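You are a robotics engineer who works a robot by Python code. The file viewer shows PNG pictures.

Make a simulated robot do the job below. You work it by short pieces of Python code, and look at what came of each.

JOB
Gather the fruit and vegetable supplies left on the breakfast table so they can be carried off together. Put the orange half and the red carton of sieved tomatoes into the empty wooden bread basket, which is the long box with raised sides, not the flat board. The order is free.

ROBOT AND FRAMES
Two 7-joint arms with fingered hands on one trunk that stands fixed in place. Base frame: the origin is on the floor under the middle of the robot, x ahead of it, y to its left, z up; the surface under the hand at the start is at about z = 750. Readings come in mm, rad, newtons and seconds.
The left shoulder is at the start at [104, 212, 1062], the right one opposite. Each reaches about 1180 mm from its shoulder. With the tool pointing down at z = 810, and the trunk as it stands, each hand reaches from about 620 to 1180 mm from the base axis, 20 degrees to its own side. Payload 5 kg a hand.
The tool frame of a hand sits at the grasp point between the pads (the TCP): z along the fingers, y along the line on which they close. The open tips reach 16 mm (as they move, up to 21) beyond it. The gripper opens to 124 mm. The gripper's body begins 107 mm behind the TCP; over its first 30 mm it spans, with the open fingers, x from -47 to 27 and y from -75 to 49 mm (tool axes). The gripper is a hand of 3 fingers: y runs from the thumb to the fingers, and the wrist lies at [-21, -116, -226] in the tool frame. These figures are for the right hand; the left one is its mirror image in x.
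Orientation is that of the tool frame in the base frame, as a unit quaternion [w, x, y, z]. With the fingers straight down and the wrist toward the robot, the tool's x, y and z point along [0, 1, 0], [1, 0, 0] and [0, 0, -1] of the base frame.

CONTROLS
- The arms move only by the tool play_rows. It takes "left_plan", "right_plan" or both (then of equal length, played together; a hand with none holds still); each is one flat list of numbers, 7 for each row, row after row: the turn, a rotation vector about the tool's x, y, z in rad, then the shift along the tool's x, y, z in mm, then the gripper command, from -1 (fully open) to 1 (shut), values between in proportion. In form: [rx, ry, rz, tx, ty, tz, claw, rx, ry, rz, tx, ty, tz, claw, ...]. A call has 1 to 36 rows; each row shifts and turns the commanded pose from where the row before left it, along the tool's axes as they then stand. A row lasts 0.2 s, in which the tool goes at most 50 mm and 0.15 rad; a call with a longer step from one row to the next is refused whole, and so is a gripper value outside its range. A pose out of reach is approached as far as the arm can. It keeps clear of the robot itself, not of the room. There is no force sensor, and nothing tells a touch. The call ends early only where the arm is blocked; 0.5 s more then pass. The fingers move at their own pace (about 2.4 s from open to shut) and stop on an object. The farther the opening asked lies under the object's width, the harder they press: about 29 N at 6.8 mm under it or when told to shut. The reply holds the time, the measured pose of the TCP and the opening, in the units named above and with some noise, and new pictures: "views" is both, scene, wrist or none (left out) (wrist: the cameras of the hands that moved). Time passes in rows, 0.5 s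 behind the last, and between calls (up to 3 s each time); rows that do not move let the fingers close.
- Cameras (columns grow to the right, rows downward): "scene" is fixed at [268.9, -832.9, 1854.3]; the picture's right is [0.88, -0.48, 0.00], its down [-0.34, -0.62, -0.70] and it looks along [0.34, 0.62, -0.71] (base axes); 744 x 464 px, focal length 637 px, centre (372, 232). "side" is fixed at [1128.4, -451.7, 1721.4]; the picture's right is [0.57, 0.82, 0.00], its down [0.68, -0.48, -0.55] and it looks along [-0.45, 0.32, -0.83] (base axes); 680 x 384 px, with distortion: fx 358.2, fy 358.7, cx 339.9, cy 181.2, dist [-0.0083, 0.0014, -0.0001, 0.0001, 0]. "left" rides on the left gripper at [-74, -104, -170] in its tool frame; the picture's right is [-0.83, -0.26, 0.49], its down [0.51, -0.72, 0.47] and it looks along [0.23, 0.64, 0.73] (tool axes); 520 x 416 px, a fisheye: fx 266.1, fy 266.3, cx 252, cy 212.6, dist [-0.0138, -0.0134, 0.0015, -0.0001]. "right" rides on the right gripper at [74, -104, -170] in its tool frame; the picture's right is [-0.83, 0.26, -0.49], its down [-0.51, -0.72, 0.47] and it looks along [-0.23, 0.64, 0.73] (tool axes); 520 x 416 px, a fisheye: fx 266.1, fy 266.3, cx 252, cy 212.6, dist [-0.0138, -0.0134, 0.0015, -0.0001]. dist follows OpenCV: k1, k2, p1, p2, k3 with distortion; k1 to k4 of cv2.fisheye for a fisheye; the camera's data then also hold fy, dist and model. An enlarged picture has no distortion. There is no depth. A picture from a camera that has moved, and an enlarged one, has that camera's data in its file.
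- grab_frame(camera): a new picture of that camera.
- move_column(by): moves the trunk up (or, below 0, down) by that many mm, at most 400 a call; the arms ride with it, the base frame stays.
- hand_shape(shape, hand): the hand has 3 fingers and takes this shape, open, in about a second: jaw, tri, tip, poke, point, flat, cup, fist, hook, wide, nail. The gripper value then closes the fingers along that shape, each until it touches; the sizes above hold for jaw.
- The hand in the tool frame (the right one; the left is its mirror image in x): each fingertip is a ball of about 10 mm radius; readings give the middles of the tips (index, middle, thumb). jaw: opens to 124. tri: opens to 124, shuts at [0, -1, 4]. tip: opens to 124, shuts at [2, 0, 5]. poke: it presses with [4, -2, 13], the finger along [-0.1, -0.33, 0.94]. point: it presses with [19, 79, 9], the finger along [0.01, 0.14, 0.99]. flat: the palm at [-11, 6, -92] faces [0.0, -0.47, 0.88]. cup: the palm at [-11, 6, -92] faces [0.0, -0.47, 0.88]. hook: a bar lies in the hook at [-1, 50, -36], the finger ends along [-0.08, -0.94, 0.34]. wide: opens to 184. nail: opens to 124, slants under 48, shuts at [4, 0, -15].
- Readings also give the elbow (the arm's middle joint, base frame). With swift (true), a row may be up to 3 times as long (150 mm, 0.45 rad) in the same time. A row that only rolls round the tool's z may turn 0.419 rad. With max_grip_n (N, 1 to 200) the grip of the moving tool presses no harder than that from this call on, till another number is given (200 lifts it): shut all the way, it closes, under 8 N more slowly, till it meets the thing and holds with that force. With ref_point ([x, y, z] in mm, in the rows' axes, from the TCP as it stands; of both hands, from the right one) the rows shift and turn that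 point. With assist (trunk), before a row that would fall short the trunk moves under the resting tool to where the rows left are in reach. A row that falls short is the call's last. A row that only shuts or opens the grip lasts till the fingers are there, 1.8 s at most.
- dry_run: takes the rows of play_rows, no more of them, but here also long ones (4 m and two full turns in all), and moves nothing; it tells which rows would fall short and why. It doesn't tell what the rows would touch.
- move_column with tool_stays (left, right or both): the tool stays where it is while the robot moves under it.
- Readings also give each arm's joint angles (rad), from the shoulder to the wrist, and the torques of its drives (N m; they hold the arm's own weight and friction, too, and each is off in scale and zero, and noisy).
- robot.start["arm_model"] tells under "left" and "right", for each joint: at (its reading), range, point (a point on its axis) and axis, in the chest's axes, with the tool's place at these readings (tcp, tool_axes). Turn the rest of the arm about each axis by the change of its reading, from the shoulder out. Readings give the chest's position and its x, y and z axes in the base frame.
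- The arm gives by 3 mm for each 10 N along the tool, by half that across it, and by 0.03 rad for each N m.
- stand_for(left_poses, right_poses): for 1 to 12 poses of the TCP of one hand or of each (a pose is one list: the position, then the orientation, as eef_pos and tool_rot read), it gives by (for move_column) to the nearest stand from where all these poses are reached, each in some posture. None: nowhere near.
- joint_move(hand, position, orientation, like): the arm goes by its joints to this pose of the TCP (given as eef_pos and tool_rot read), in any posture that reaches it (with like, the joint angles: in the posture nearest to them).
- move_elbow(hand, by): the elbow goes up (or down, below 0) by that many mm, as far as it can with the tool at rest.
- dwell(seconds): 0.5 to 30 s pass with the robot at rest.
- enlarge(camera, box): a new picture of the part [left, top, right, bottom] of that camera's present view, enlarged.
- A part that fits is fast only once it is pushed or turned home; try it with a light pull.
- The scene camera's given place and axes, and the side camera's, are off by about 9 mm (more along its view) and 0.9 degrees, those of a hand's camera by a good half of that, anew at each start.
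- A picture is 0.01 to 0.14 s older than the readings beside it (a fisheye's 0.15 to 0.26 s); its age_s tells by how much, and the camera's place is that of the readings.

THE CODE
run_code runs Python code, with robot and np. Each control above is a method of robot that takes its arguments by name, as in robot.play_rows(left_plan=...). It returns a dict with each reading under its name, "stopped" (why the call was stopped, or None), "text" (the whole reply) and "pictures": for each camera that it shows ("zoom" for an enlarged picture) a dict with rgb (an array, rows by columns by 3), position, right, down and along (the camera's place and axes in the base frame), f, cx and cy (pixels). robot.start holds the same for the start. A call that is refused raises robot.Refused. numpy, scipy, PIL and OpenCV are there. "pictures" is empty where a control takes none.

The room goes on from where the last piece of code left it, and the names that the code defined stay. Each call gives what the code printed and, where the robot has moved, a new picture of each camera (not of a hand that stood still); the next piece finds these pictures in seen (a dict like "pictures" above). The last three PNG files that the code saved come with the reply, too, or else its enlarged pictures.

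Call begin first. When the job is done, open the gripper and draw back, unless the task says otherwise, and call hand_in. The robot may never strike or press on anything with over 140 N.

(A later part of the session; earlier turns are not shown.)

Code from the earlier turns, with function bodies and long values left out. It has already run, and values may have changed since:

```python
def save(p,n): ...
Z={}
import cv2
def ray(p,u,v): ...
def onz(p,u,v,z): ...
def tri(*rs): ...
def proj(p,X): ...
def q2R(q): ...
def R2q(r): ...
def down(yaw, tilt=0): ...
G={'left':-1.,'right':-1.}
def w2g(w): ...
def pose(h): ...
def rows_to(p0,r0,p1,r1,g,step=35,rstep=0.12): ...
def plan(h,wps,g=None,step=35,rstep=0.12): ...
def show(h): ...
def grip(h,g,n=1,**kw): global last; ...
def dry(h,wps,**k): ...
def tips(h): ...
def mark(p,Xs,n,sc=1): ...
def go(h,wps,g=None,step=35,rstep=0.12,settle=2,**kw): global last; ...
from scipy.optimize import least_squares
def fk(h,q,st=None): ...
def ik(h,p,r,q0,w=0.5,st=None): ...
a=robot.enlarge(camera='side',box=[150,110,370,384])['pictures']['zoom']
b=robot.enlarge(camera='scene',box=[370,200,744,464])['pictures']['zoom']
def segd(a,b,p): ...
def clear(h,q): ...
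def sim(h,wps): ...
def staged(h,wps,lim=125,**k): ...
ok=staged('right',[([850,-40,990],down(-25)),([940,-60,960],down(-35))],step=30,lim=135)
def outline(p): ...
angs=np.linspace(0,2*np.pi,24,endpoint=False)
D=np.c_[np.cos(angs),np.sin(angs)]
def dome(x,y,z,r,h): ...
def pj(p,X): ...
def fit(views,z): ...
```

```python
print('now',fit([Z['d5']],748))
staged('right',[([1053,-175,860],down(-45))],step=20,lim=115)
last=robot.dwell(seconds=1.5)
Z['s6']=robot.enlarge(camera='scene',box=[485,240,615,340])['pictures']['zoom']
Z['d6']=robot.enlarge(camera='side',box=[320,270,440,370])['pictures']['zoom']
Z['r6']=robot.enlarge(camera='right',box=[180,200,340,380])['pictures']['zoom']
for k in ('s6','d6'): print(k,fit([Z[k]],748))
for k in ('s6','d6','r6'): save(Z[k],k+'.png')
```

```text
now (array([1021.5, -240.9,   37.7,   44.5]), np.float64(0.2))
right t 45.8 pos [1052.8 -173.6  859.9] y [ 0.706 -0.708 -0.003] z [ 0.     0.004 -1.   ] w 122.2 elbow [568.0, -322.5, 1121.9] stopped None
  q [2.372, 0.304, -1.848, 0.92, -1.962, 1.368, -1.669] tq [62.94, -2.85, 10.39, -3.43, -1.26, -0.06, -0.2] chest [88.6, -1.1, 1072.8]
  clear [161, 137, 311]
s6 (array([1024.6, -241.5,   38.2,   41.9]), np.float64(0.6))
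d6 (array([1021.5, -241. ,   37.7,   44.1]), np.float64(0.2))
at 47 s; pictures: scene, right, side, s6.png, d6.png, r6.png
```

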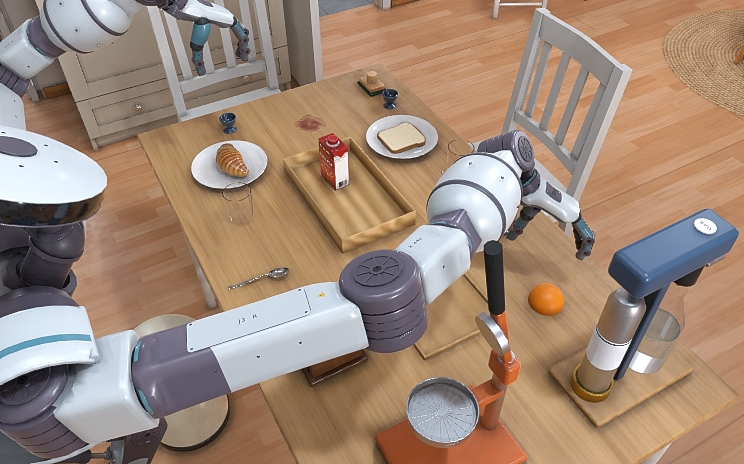

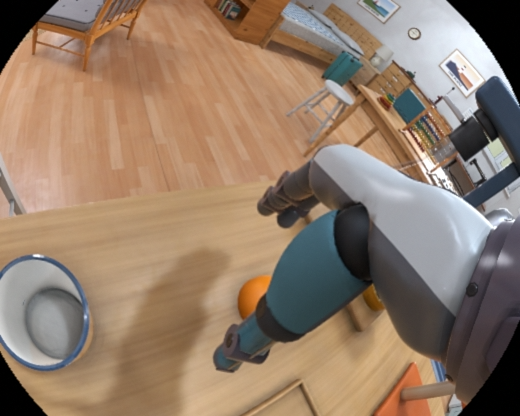

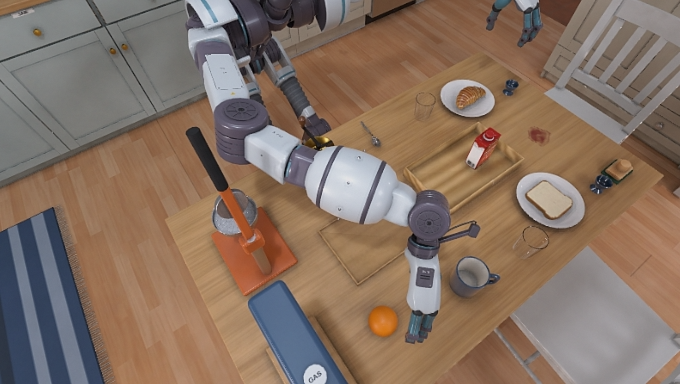

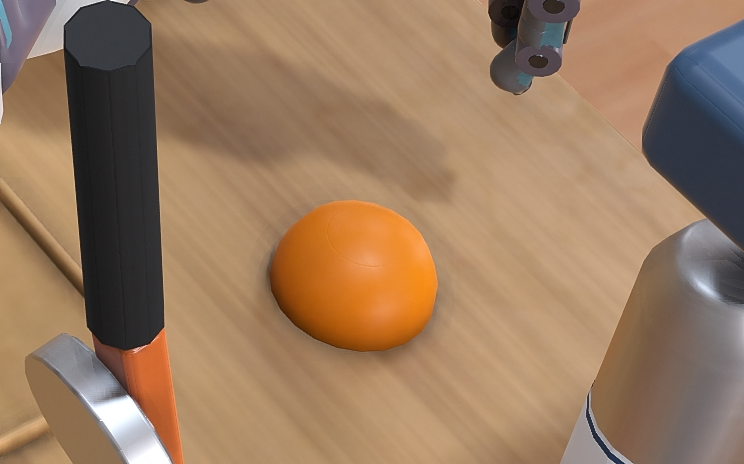

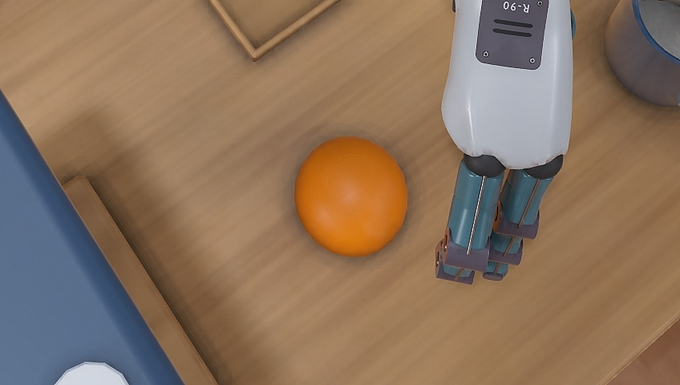

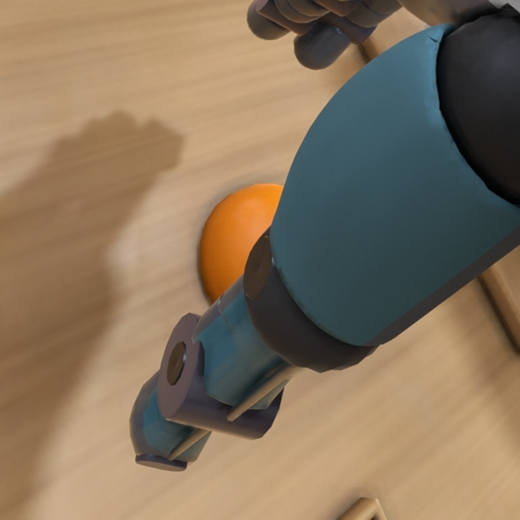

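```python
print('board edge',onz(Z['d6'],88,178,762),onz(Z['d6'],215,385,762),'tray corner',onz(Z['d6'],255,58,758))
print('soda head',tri(ray(a,370,240),ray(b,516,93)),tri(ray(a,323,268),ray(b,565,140)))
O=np.array([1018,-241,765.])
for yaw in (-45,-60,-70,-80):
    print(yaw); sim('right',[(O+[0,0,95],down(yaw)),(O,None)])
```

```text
board edge [ 912.64054658 -380.40346804  762.        ] [1061.62133676 -382.72020345  762.        ] tray corner [ 911.09860041 -239.58113373  758.        ]
soda head (array([ 916.8, -422.5, 1132.4]), [0.5, 0.5]) (array([ 914.3, -483.1, 1132.9]), [0.5, 0.5])
-45
[1018. -241.  860.] [ 2.4   0.47 -1.87  1.12 -1.98  1.37 -1.64] err 0.0 elbow [ 541. -398. 1129.] clear [158  92 250]
[1018. -241.  765.] [ 2.3   0.46 -1.9   1.11 -2.04  1.29 -1.57] err 0.0 elbow [ 548. -394. 1084.] clear [154  82 255]
-60
[1018. -241.  860.] [ 2.39  0.39 -1.87  1.01 -1.96  1.51 -1.46] err 0.0 elbow [ 555. -363. 1126.] clear [159 110 268]
[1018. -241.  765.] [ 2.29  0.38 -1.9   1.   -2.    1.43 -1.39] err 0.0 elbow [ 561. -359. 1079.] clear [147 102 278]
-70
[1018. -241.  860.] [ 2.38  0.33 -1.87  0.91 -1.93  1.6  -1.35] err 0.0 elbow [ 563. -337. 1122.] clear [159 124 274]
[1018. -241.  765.] [ 2.28  0.32 -1.9   0.9  -1.97  1.52 -1.29] err 0.0 elbow [ 568. -333. 1073.] clear [149 118 285]
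-80
[1018. -241.  860.] [ 2.36  0.27 -1.87  0.79 -1.91  1.69 -1.27] err 0.0 elbow [ 571. -307. 1114.] clear [163 140 279]
[1018. -241.  765.] [ 2.26  0.26 -1.89  0.77 -1.94  1.6  -1.21] err 0.0 elbow [ 575. -303. 1065.] clear [158 136 290]
at 47 s; pictures: none, as the robot has not moved
```

```python
W=[([1035,-205,865],down(-65)),([1020,-240.5,850],down(-80))]
sim('right',W); dry('right',W+[([1020,-240.5,762],None)])
ok=staged('right',W,step=20,rstep=0.08,lim=122)
Z['r7']=robot.enlarge(camera='right',box=[130,180,310,380])['pictures']['zoom']
Z['s7']=robot.enlarge(camera='scene',box=[480,200,630,330])['pictures']['zoom']
Z['d7']=robot.enlarge(camera='side',box=[320,265,450,365])['pictures']['zoom']
print(fit([Z['s7']],748),fit([Z['r7']],748))
for k in ('r7','s7','d7'): mark(Z[k],tips('right'),k+'.png')
```

```text
[1035. -205.  865.] [ 2.37  0.27 -1.86  0.84 -1.94  1.56 -1.43] err 0.0 elbow [ 571. -306. 1120.] clear [164 143 301]
[1020.  -240.5  850. ] [ 2.35  0.26 -1.87  0.78 -1.91  1.68 -1.27] err 0.0 elbow [ 573. -304. 1108.] clear [164 141 284]
every row is in reach
right fingertips at the last pose, as now bent (base frame): [[1040.0, -310.0, 759.0], [1016.0, -315.0, 758.0], [1006.0, -170.0, 760.0]]
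right t 48.6 pos [1033.7 -206.1  865.1] y [ 0.427 -0.904  0.004] z [ 0.003 -0.003 -1.   ] w 122.2 elbow [574.2, -308.0, 1119.6] stopped None
  q [2.374, 0.276, -1.862, 0.859, -1.944, 1.562, -1.428] tq [61.69, -2.77, 9.08, -3.62, -1.4, 0.4, -0.11] chest [88.3, -1.0, 1072.8]
  clear [166, 145, 301]
right t 50.1 pos [1019.3 -240.1  849.3] y [ 0.173 -0.985  0.002] z [-0.002 -0.002 -1.   ] w 122.2 elbow [573.1, -301.2, 1108.6] stopped None
  q [2.347, 0.264, -1.866, 0.777, -1.916, 1.679, -1.267] tq [62.33, -2.24, 8.49, -3.08, -1.45, 0.6, -0.21] chest [88.1, -0.9, 1072.8]
  clear [164, 141, 283]
(array([1024.9, -241.5,   38. ,   40.9]), np.float64(0.7)) (array([1017. , -239.4,   36.9,   43.4]), np.float64(0.3))
at 50 s; pictures: scene, right, side, r7.png, s7.png, d7.png
```

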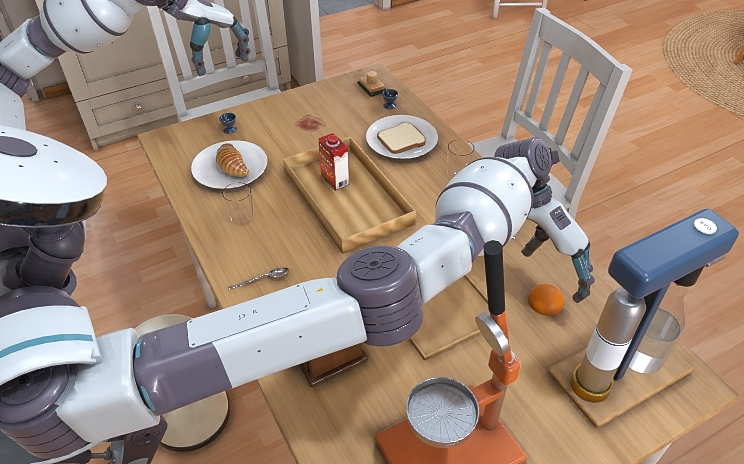

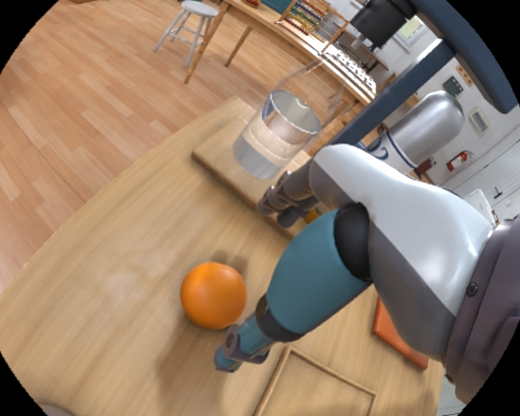

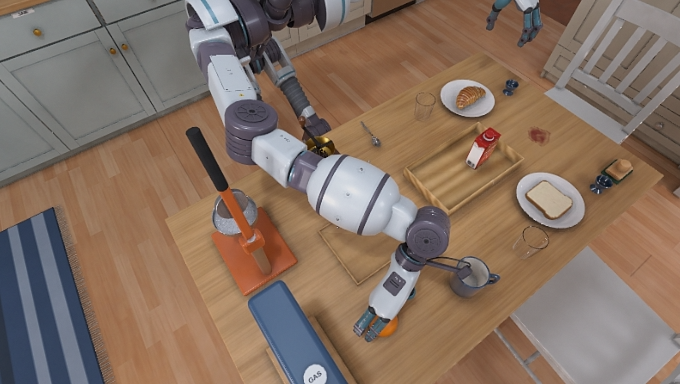

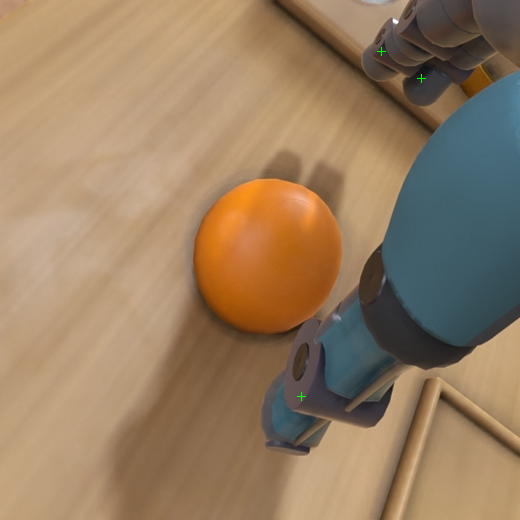

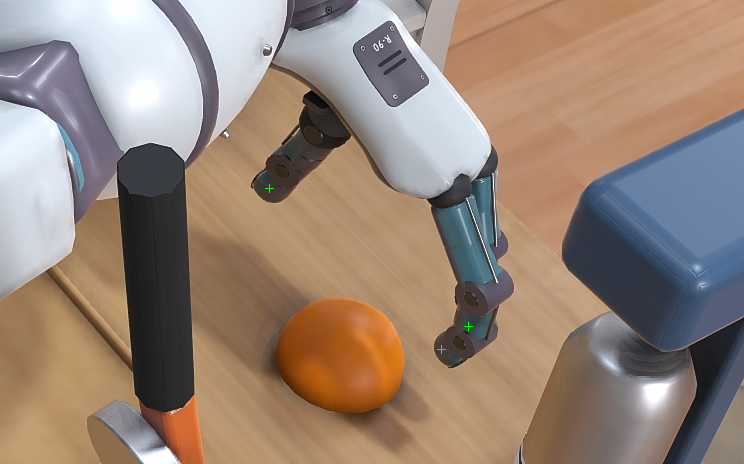

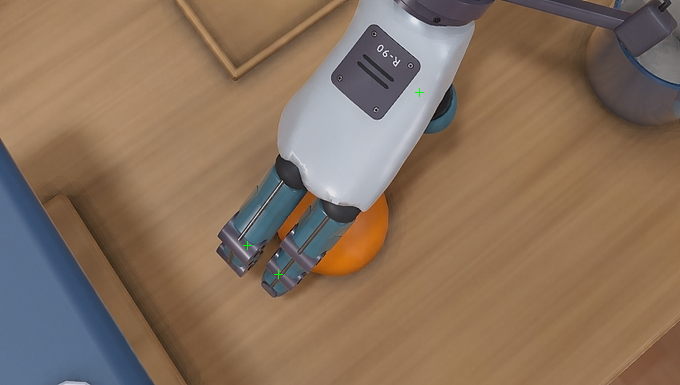

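```python
staged('right',[([1021.5,-242,782],down(-80))],step=15,g=w2g(112),lim=115)
Z['r8']=robot.enlarge(camera='right',box=[170,170,350,380])['pictures']['zoom']
Z['s8']=robot.enlarge(camera='scene',box=[495,245,605,335])['pictures']['zoom']
Z['d8']=robot.enlarge(camera='side',box=[335,280,435,360])['pictures']['zoom']
print(fit([Z['s8']],748))
for k in ('r8','s8','d8'): mark(Z[k],tips('right'),k+'.png')
```

```text
right t 51.5 pos [1023.1 -239.8  781.5] y [ 0.171 -0.985 -0.006] z [-0.001  0.006 -1.   ] w 113.5 elbow [574.7, -299.2, 1074.5] stopped None
  q [2.271, 0.255, -1.874, 0.752, -1.934, 1.613, -1.236] tq [62.86, -0.87, 8.93, -3.08, -1.37, 0.57, -0.06] chest [88.5, 0.8, 1073.5]
  clear [161, 142, 312]
(array([1025.1, -241.3,   38.1,   41. ]), np.float64(1.2))
at 52 s; pictures: scene, right, side, r8.png, s8.png, d8.png
```

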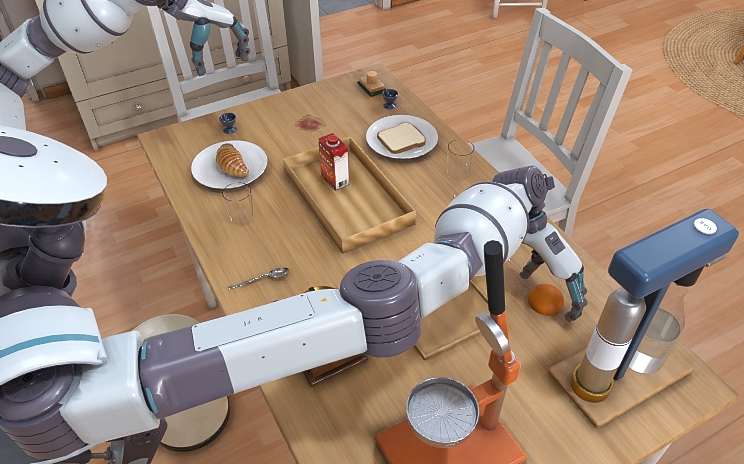

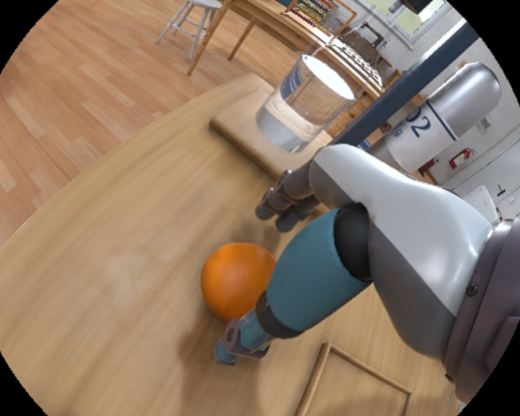

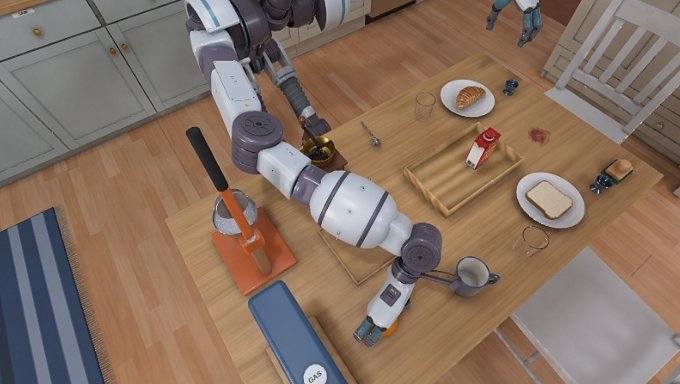

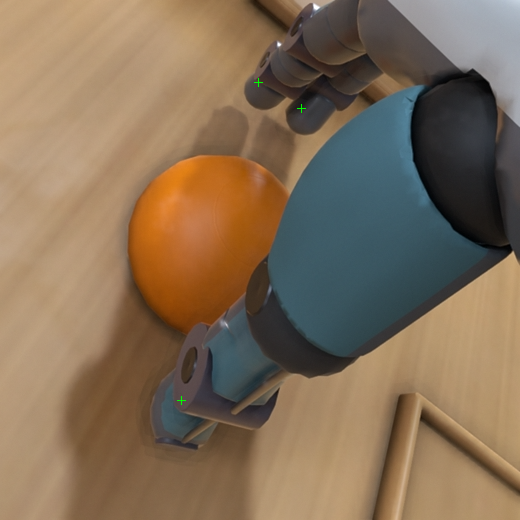

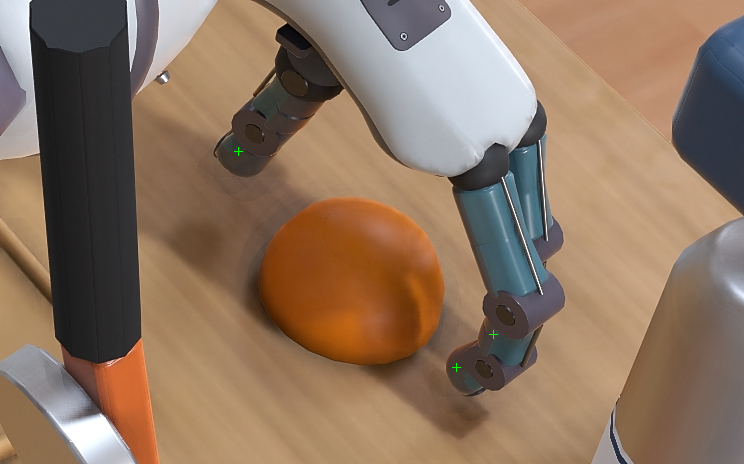

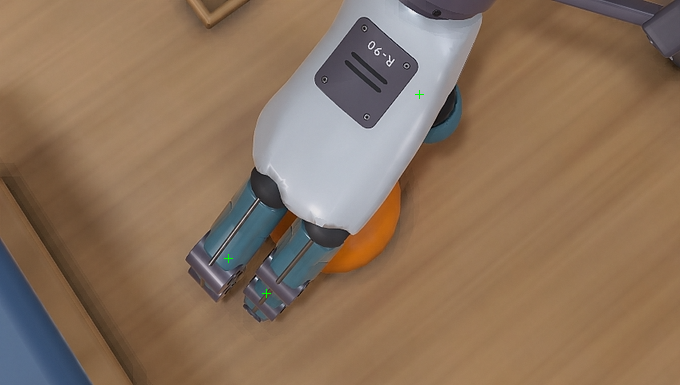

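```python
go('right',[([1022,-241.5,774],down(-80))],step=8,g=w2g(100))
t0=last['right_joint torques'][0]
for i in range(6):
    last=robot.play_rows(right_plan=[0,0,0,0,0,2.5,G['right'], 0,0,0,0,0,0,G['right']]); print(last['right_eef_pos'],last['right_joint torques'],last['right_fingertips'])
    if last['right_joint torques'][0]<t0-3: break
Z['s8']=robot.enlarge(camera='scene',box=[495,245,605,335])['pictures']['zoom']
Z['r8']=robot.enlarge(camera='right',box=[170,170,350,380])['pictures']['zoom']
for k in ('r8','s8'): save(Z[k],k+'.png')
```

```text
right t 52.4 pos [1020.6 -242.8  775.1] y [ 0.171 -0.985  0.002] z [-0.004 -0.002 -1.   ] w 98.9 elbow [576.3, -301.4, 1069.6] stopped None
  q [2.264, 0.257, -1.88, 0.757, -1.937, 1.611, -1.23] tq [63.55, -2.11, 8.69, -2.3, -1.26, 0.56, -0.13] chest [88.5, 0.7, 1073.5]
[1021.4, -242.9, 772.9] [63.65, -2.03, 8.57, -2.58, -1.34, 0.62, -0.02] [[8.5, 58.7, 4.4], [-15.4, 58.9, 5.1], [-0.5, -60.9, 2.9]]
[1020.5, -243.0, 770.5] [62.65, -2.39, 8.37, -3.1, -1.46, 0.5, -0.03] [[8.5, 58.7, 4.4], [-15.4, 58.9, 5.1], [-0.5, -60.9, 2.9]]
[1021.4, -243.9, 767.6] [62.8, -2.18, 7.97, -3.13, -1.52, 0.54, -0.01] [[8.5, 58.7, 4.4], [-15.4, 58.9, 5.1], [-0.5, -60.9, 2.9]]
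[1020.8, -243.1, 766.2] [61.06, -1.76, 8.18, -2.4, -1.12, 0.59, -0.16] [[8.5, 58.7, 4.4], [-15.4, 58.9, 5.1], [-0.5, -60.9, 2.9]]
[1020.6, -243.0, 765.8] [58.11, -1.51, 7.71, -2.59, -0.73, 0.48, -0.04] [[8.5, 58.7, 4.4], [-15.1, 59.4, 5.1], [-0.5, -60.9, 2.9]]
at 55 s; pictures: scene, right, side, r8.png, s8.png
```

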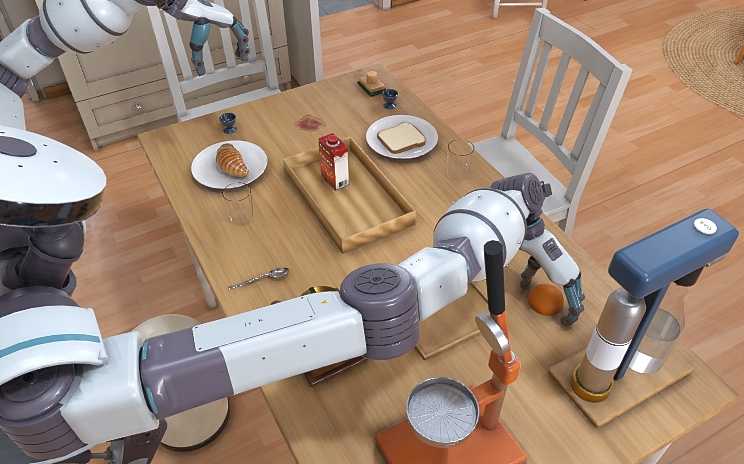

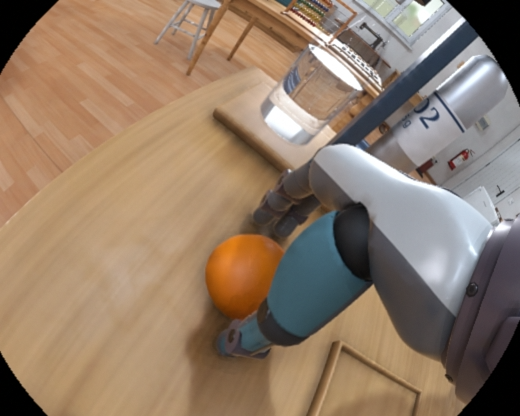

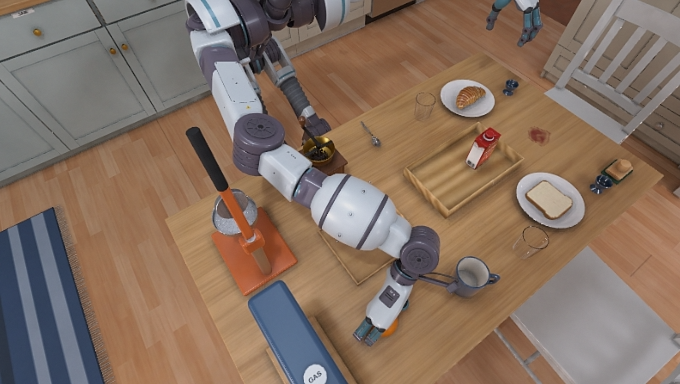

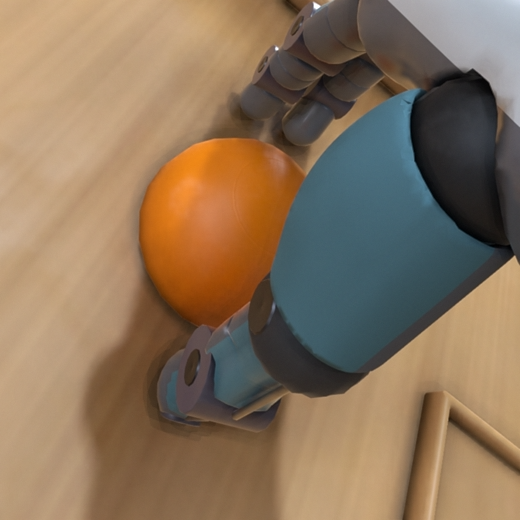

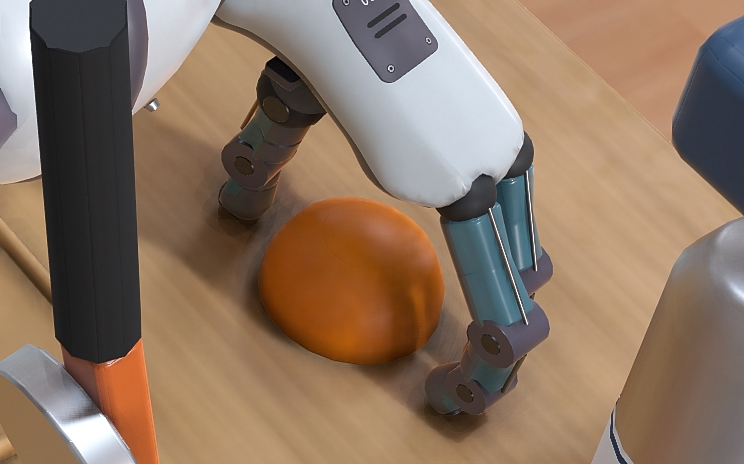

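```python
last=robot.play_rows(right_plan=[0,0,0,0,0,-4,G['right'], 0,0,0,0,0,0,G['right']]); show('right')
grip('right',1.0,n=2,max_grip_n=14); print(last['right_fingertips'])
Z['r8']=robot.enlarge(camera='right',box=[170,170,350,380])['pictures']['zoom']
opick=last['right_eef_pos'][2]
last=robot.play_rows(right_plan=[0,0,0,0,0,-4,1]*6+[0,0,0,0,0,0,1]*2); show('right'); print(last['right_fingertips'])
Z['s9']=robot.enlarge(camera='scene',box=[495,245,605,335])['pictures']['zoom']
Z['r9']=robot.enlarge(camera='right',box=[170,170,350,380])['pictures']['zoom']
for k in ('r8','r9','s9'): save(Z[k],k+'.png')
```

```text
right t 55.6 pos [1021.1 -243.3  766.5] y [ 0.171 -0.985  0.004] z [ 0.    -0.004 -1.   ] w 102.0 elbow [578.5, -298.1, 1065.1] stopped None
  q [2.255, 0.257, -1.883, 0.757, -1.943, 1.6, -1.22] tq [63.81, -3.14, 8.57, -2.79, -1.34, 0.61, -0.07] chest [88.9, 0.7, 1073.4]
right t 57.9 pos [1020.9 -243.2  766.7] y [ 0.171 -0.985  0.002] z [ 0.    -0.002 -1.   ] w 64.8 elbow [578.5, -298.1, 1065.1] stopped None
  q [2.255, 0.257, -1.881, 0.759, -1.943, 1.6, -1.22] tq [63.55, -2.45, 8.41, -3.01, -1.38, 0.59, -0.1] chest [88.7, 0.7, 1073.4]
[[9.2, 38.4, 4.9], [-14.9, 38.1, 4.9], [0.3, -49.1, 4.0]]
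right t 59.6 pos [1022.2 -242.7  790. ] y [ 0.173 -0.985  0.002] z [ 0.    -0.002 -1.   ] w 63.9 elbow [574.4, -302.2, 1076.6] stopped None
  q [2.281, 0.262, -1.876, 0.768, -1.936, 1.621, -1.232] tq [63.29, -2.99, 8.58, -2.99, -1.45, 0.56, -0.17] chest [88.8, 0.7, 1073.4]
[[9.1, 37.9, 4.8], [-16.2, 37.1, 4.8], [0.3, -49.1, 4.0]]
at 60 s; pictures: scene, right, side, r8.png, r9.png, s9.png
```

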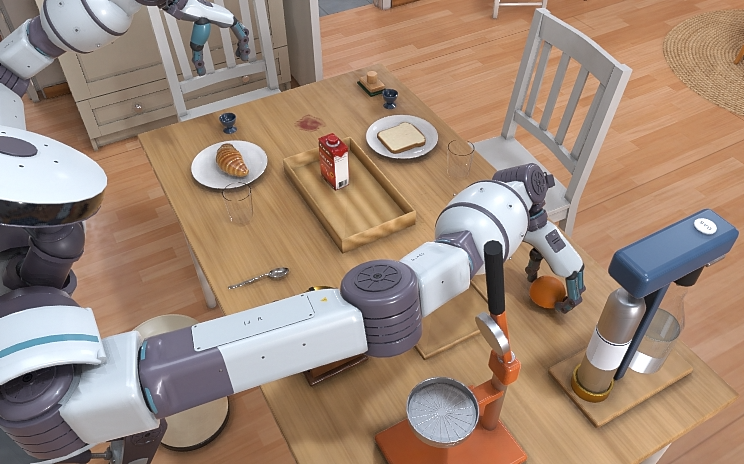

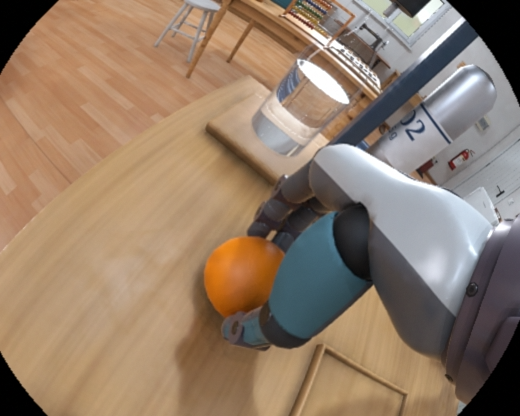

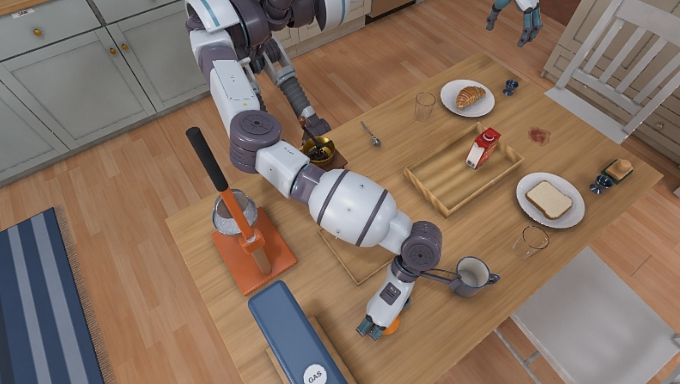

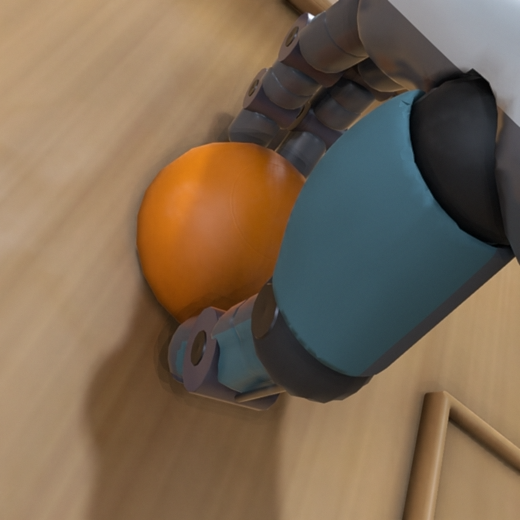

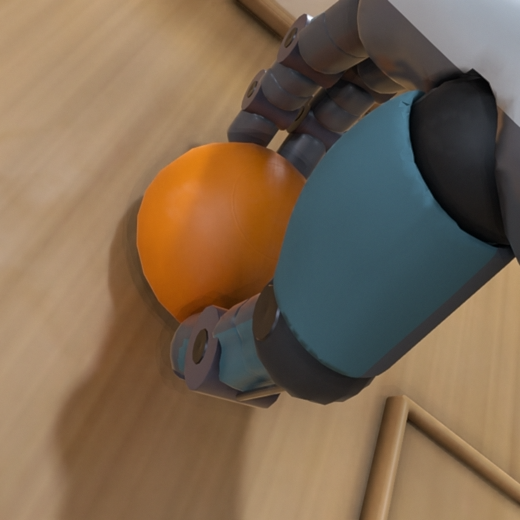

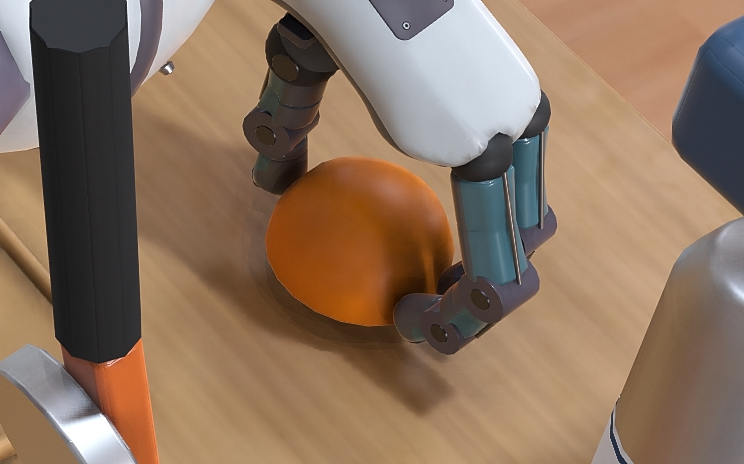

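```python
W=[([1010,-200,830],down(-72)),([965,-90,838],down(-55)),([895,40,840],down(-35)),([803,190,840],down(-10))]
sim('right',W+[([803,190,772],None)]); dry('right',W+[([803,190,772],None)])
for w in W:
    ok=staged('right',[w],step=16,rstep=0.05,lim=125)
    if not ok or last['right_grip_width']<58: break
Z['s9']=robot.enlarge(camera='scene',box=[270,110,450,270])['pictures']['zoom']
Z['d9']=robot.enlarge(camera='side',box=[380,105,540,230])['pictures']['zoom']
for k in ('d9','s9'): save(Z[k],k+'.png')
```

```text
[1010. -200.  830.] [ 2.34  0.29 -1.87  0.92 -1.94  1.63 -1.26] err 0.0 elbow [ 571. -314. 1106.] clear [158 139 314]
[965. -90. 838.] [ 2.38  0.29 -1.85  1.19 -1.96  1.59 -1.28] err 0.0 elbow [ 569. -315. 1125.] clear [159 144 349]
[895.  40. 840.] [ 2.41  0.24 -1.83  1.42 -2.    1.53 -1.32] err 0.0 elbow [ 572. -291. 1137.] clear [167 164 430]
[803. 190. 840.] [ 2.41  0.12 -1.79  1.56 -2.03  1.42 -1.45] err 0.0 elbow [ 577. -233. 1144.] clear [185 185 502]
[803. 190. 772.] [ 2.34  0.11 -1.85  1.55 -2.11  1.37 -1.4 ] err 0.0 elbow [ 582. -228. 1107.] clear [212 212 571]
every row is in reach
right fingertips at the last pose, as now bent (base frame): [[841.0, 192.0, 767.0], [836.0, 168.0, 767.0], [754.0, 198.0, 768.0]]
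right t 61.2 pos [1008.8 -198.2  831.7] y [ 0.31  -0.951  0.003] z [-0.003 -0.005 -1.   ] w 63.9 elbow [573.5, -314.5, 1106.3] stopped None
  q [2.344, 0.286, -1.866, 0.92, -1.939, 1.634, -1.265] tq [62.29, -1.47, 9.79, -3.58, -1.25, 0.49, -0.14] chest [88.5, 0.6, 1073.5]
  clear [160, 142, 327]
right t 63.4 pos [965.4 -92.3 836.3] y [ 0.572 -0.82  -0.001] z [ 0.006  0.006 -1.   ] w 63.8 elbow [567.3, -316.9, 1126.5] stopped None
  q [2.398, 0.295, -1.869, 1.197, -1.948, 1.578, -1.267] tq [60.01, -0.93, 12.37, -2.95, -1.34, 0.41, -0.07] chest [89.1, -1.0, 1070.7]
  clear [165, 158, 406]
right t 65.8 pos [896.6  40.5 842. ] y [ 0.821 -0.571 -0.005] z [-0.008 -0.002 -1.   ] w 64.3 elbow [573.8, -287.0, 1139.7] stopped None
  q [2.421, 0.232, -1.836, 1.405, -1.974, 1.527, -1.335] tq [56.17, 0.46, 13.18, -3.07, -1.35, 0.37, -0.2] chest [88.9, -0.8, 1070.7]
  clear [183, 183, 491]
right t 68.7 pos [802.4 190.7 836.7] y [ 0.984 -0.176  0.   ] z [ 0.  0. -1.] w 64.3 elbow [576.1, -234.0, 1144.9] stopped None
  q [2.433, 0.115, -1.805, 1.564, -2.016, 1.412, -1.438] tq [52.07, 3.5, 13.53, -3.64, -1.33, 0.3, -0.05] chest [89.9, -0.0, 1068.4]
  clear [221, 221, 577]
at 69 s; pictures: scene, right, side, d9.png, s9.png
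```

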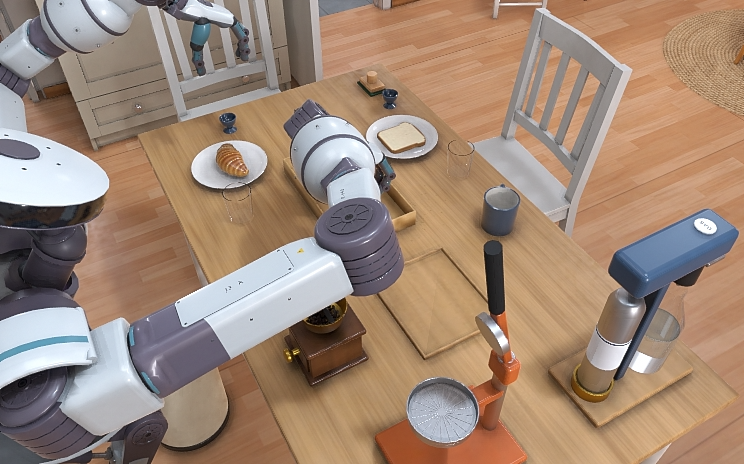

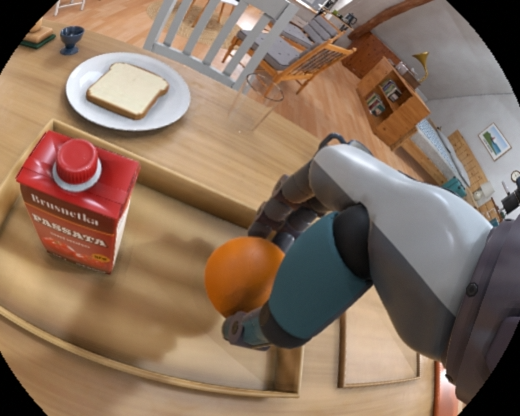

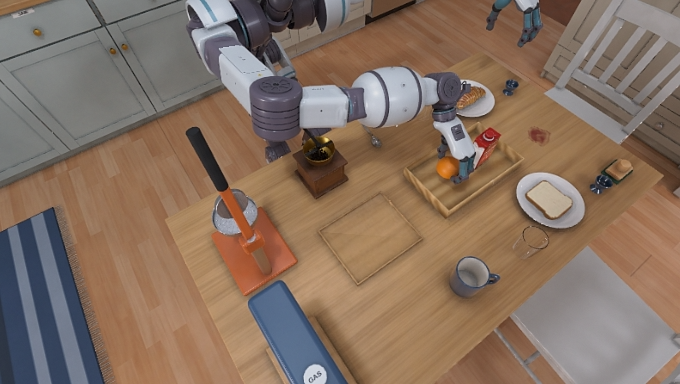

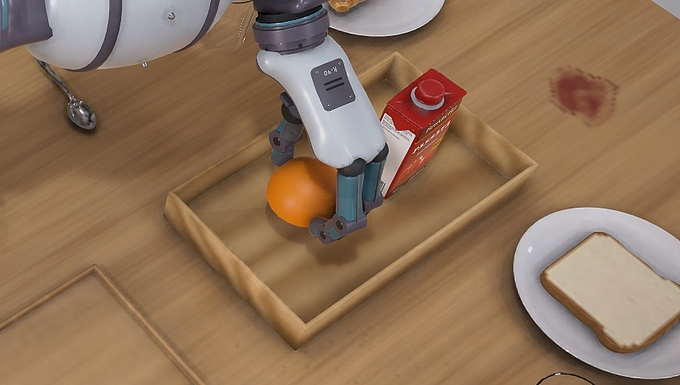

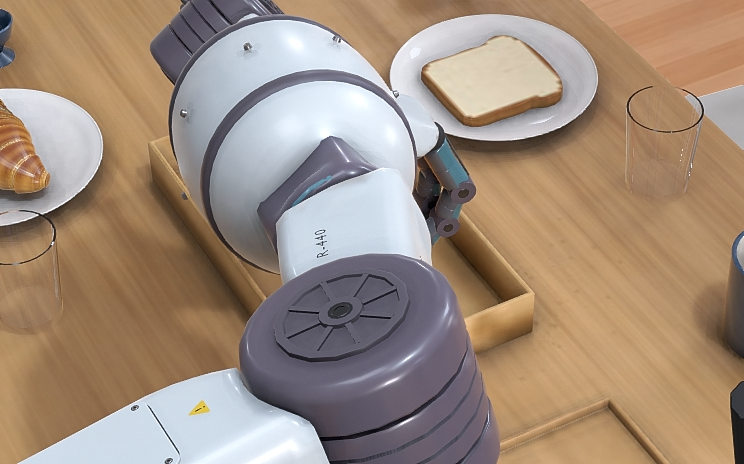

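```python
go('right',[([802,192,782],down(-10))],step=12)
t0=last['right_joint torques'][0]
for i in range(6):
    last=robot.play_rows(right_plan=[0,0,0,0,0,2.5,1, 0,0,0,0,0,0,1]); print(last['right_eef_pos'],last['right_joint torques'],last['right_grip_width'])
    if last['right_joint torques'][0]<t0-2.2 or last['right_eef_pos'][2]<770: break
Z['d9']=robot.enlarge(camera='side',box=[395,125,505,225])['pictures']['zoom']; save(Z['d9'],'d9.png')
```

```text
right t 70.2 pos [799.3 191.6 783.3] y [ 0.984 -0.176 -0.002] z [-0.001  0.002 -1.   ] w 64.3 elbow [582.4, -229.7, 1115.0] stopped None
  q [2.372, 0.103, -1.847, 1.559, -2.079, 1.379, -1.396] tq [53.3, 1.8, 13.95, -1.77, -1.46, 0.46, -0.04] chest [89.8, -0.0, 1068.4]
[801.4, 191.0, 780.8] [52.61, 0.7, 13.7, -2.09, -1.38, 0.34, 0.0] 64.3
[801.7, 191.5, 777.9] [52.37, 0.5, 13.09, -2.37, -1.45, 0.27, -0.14] 64.3
[801.6, 192.8, 775.0] [52.59, 0.69, 13.65, -2.14, -1.45, 0.28, -0.05] 64.3
[801.9, 192.4, 773.2] [53.27, 1.09, 13.61, -2.0, -1.38, 0.28, -0.1] 64.3
[802.4, 192.4, 770.3] [52.97, 0.43, 13.21, -2.14, -1.45, 0.22, -0.08] 64.3
[802.4, 192.5, 769.8] [49.18, -0.72, 12.23, -2.18, -1.03, 0.2, -0.23] 64.3
at 74 s; pictures: scene, right, side, d9.png
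```

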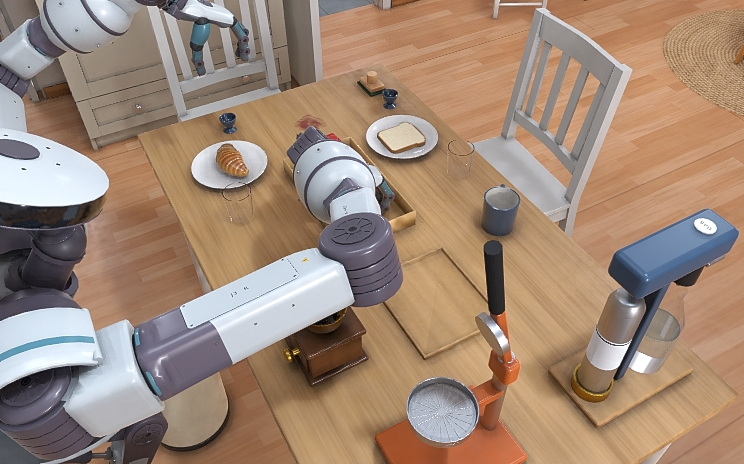

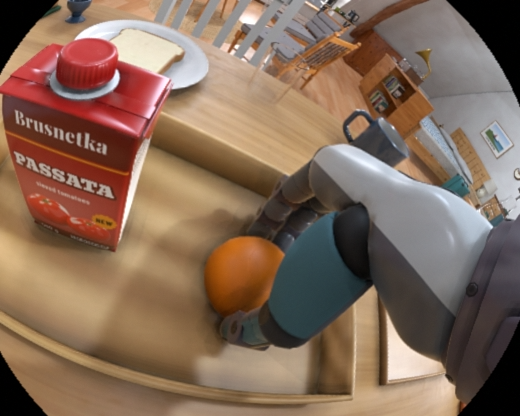

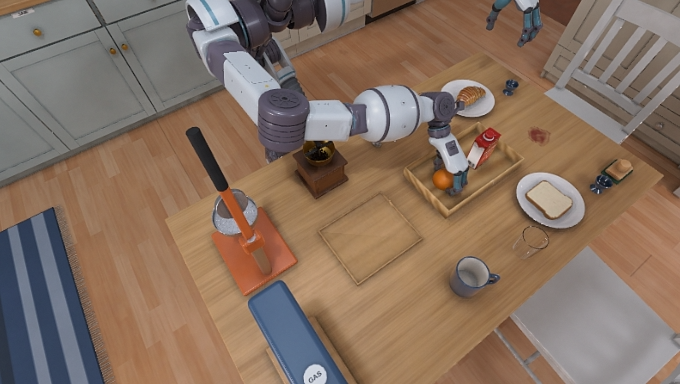

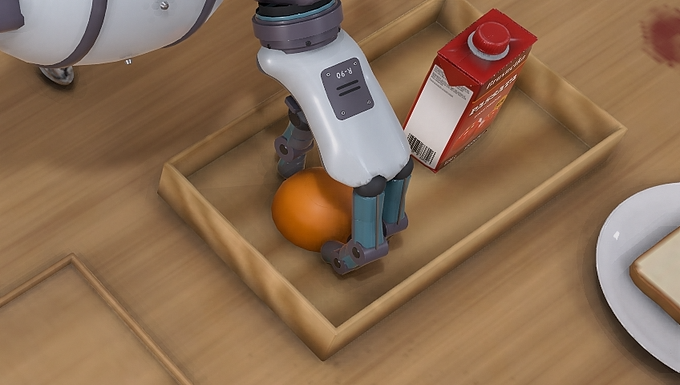

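```python
last=robot.play_rows(right_plan=[0,0,0,0,0,-3,1, 0,0,0,0,0,0,1])
grip('right',w2g(98),n=2)
p,r=pose('right')
go('right',[(p+[0,0,40],None)],step=10,settle=0)
go('right',[(p+[0,0,190],None)],step=25)
W=[([760,60,1020],down(-10)),([690,-70,1040],down(-5))]
sim('right',W)
staged('right',W,step=30,g=-1.0,lim=150)
last=robot.dwell(seconds=2)
A=robot.enlarge(camera='side',box=[380,85,560,230])['pictures']['zoom']; save(A,'a.png')
B=robot.enlarge(camera='left',box=[310,90,520,280])['pictures']['zoom']; save(B,'b.png')
```

```text
right t 76.1 pos [802.5 192.1 771.8] y [ 0.984 -0.176 -0.002] z [-0.001  0.002 -1.   ] w 98.1 elbow [584.3, -224.3, 1106.6] stopped None
  q [2.358, 0.101, -1.855, 1.552, -2.091, 1.37, -1.391] tq [52.04, 1.4, 13.44, -2.78, -1.35, 0.36, -0.13] chest [89.8, -0.1, 1068.4]
right t 77.3 pos [801.4 191.1 811.6] y [ 0.984 -0.176 -0.002] z [-0.001  0.002 -1.   ] w 97.6 elbow [579.1, -228.8, 1127.9] stopped None
  q [2.402, 0.11, -1.822, 1.562, -2.049, 1.4, -1.419] tq [52.0, 2.43, 13.31, -2.27, -1.28, 0.32, -0.15] chest [89.5, -0.1, 1068.4]
right t 79.4 pos [801.6 191.7 960.3] y [ 0.984 -0.178  0.007] z [ 0.007 -0.002 -1.   ] w 97.6 elbow [560.1, -233.3, 1208.7] stopped None
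  q [2.539, 0.12, -1.705, 1.525, -1.906, 1.497, -1.543] tq [51.51, 4.3, 13.32, -3.93, -1.4, 0.12, -0.12] chest [87.7, 0.1, 1073.9]
[ 760.   60. 1020.] [ 2.63  0.41 -1.66  1.8  -1.84  1.55 -1.58] err 0.0 elbow [ 522. -367. 1237.] clear [167 167 460]
[ 690.  -70. 1040.] [ 2.68  0.73 -1.63  2.08 -1.79  1.53 -1.71] err 0.0 elbow [ 446. -504. 1228.] clear [170 169 329]
right t 81.3 pos [ 760.    60.  1019.8] y [ 0.985 -0.173  0.001] z [ 0.002  0.004 -1.   ] w 115.5 elbow [521.1, -365.6, 1231.7] stopped None
  q [2.616, 0.408, -1.651, 1.798, -1.847, 1.552, -1.587] tq [48.26, -1.19, 13.16, -3.49, -1.32, 0.27, -0.21] chest [88.8, -0.6, 1075.1]
  clear [165, 165, 459]
right t 82.9 pos [ 689.9  -68.2 1041.2] y [ 0.996 -0.086 -0.006] z [-0.006  0.    -1.   ] w 115.5 elbow [447.5, -504.3, 1223.6] stopped None
  q [2.663, 0.728, -1.6, 2.077, -1.792, 1.552, -1.712] tq [40.37, -7.77, 12.84, -4.45, -1.33, -0.13, -0.1] chest [88.4, 0.8, 1074.1]
  clear [240, 197, 331]
at 85 s; pictures: scene, right, side, a.png, b.png
```

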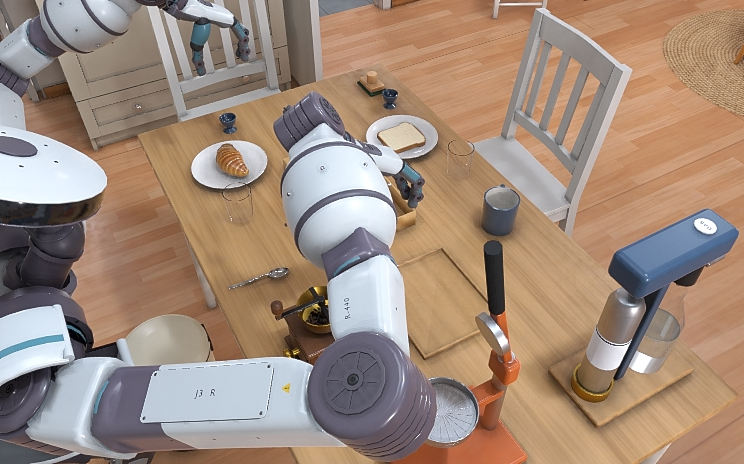

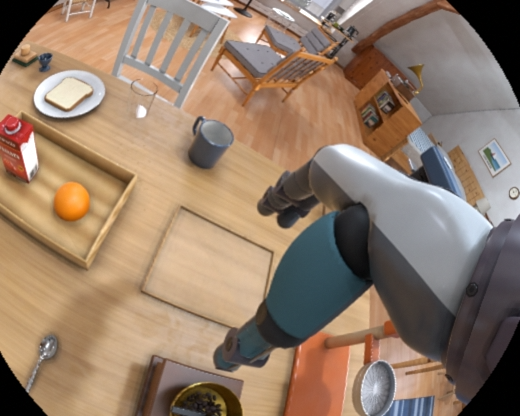

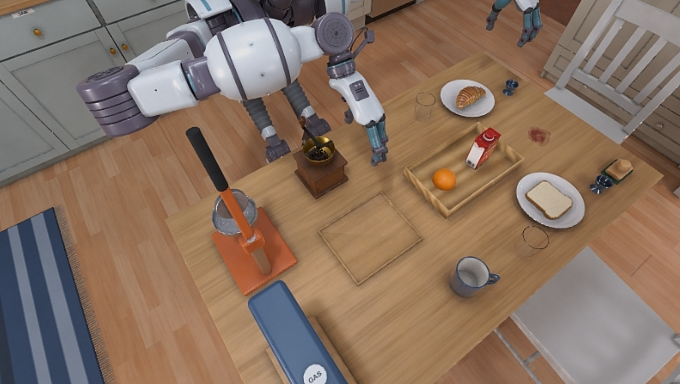

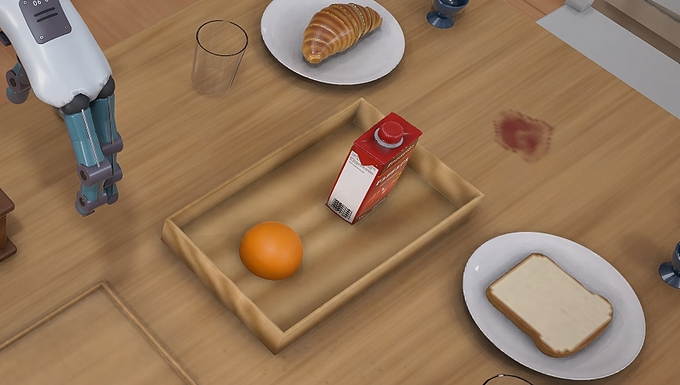

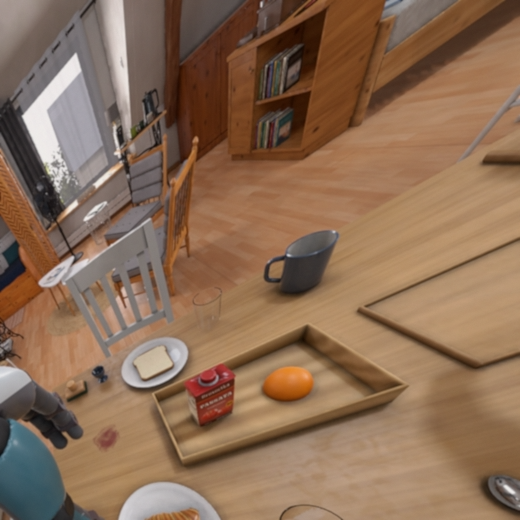

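Request:
hand_in()

```text
Handed in.
```

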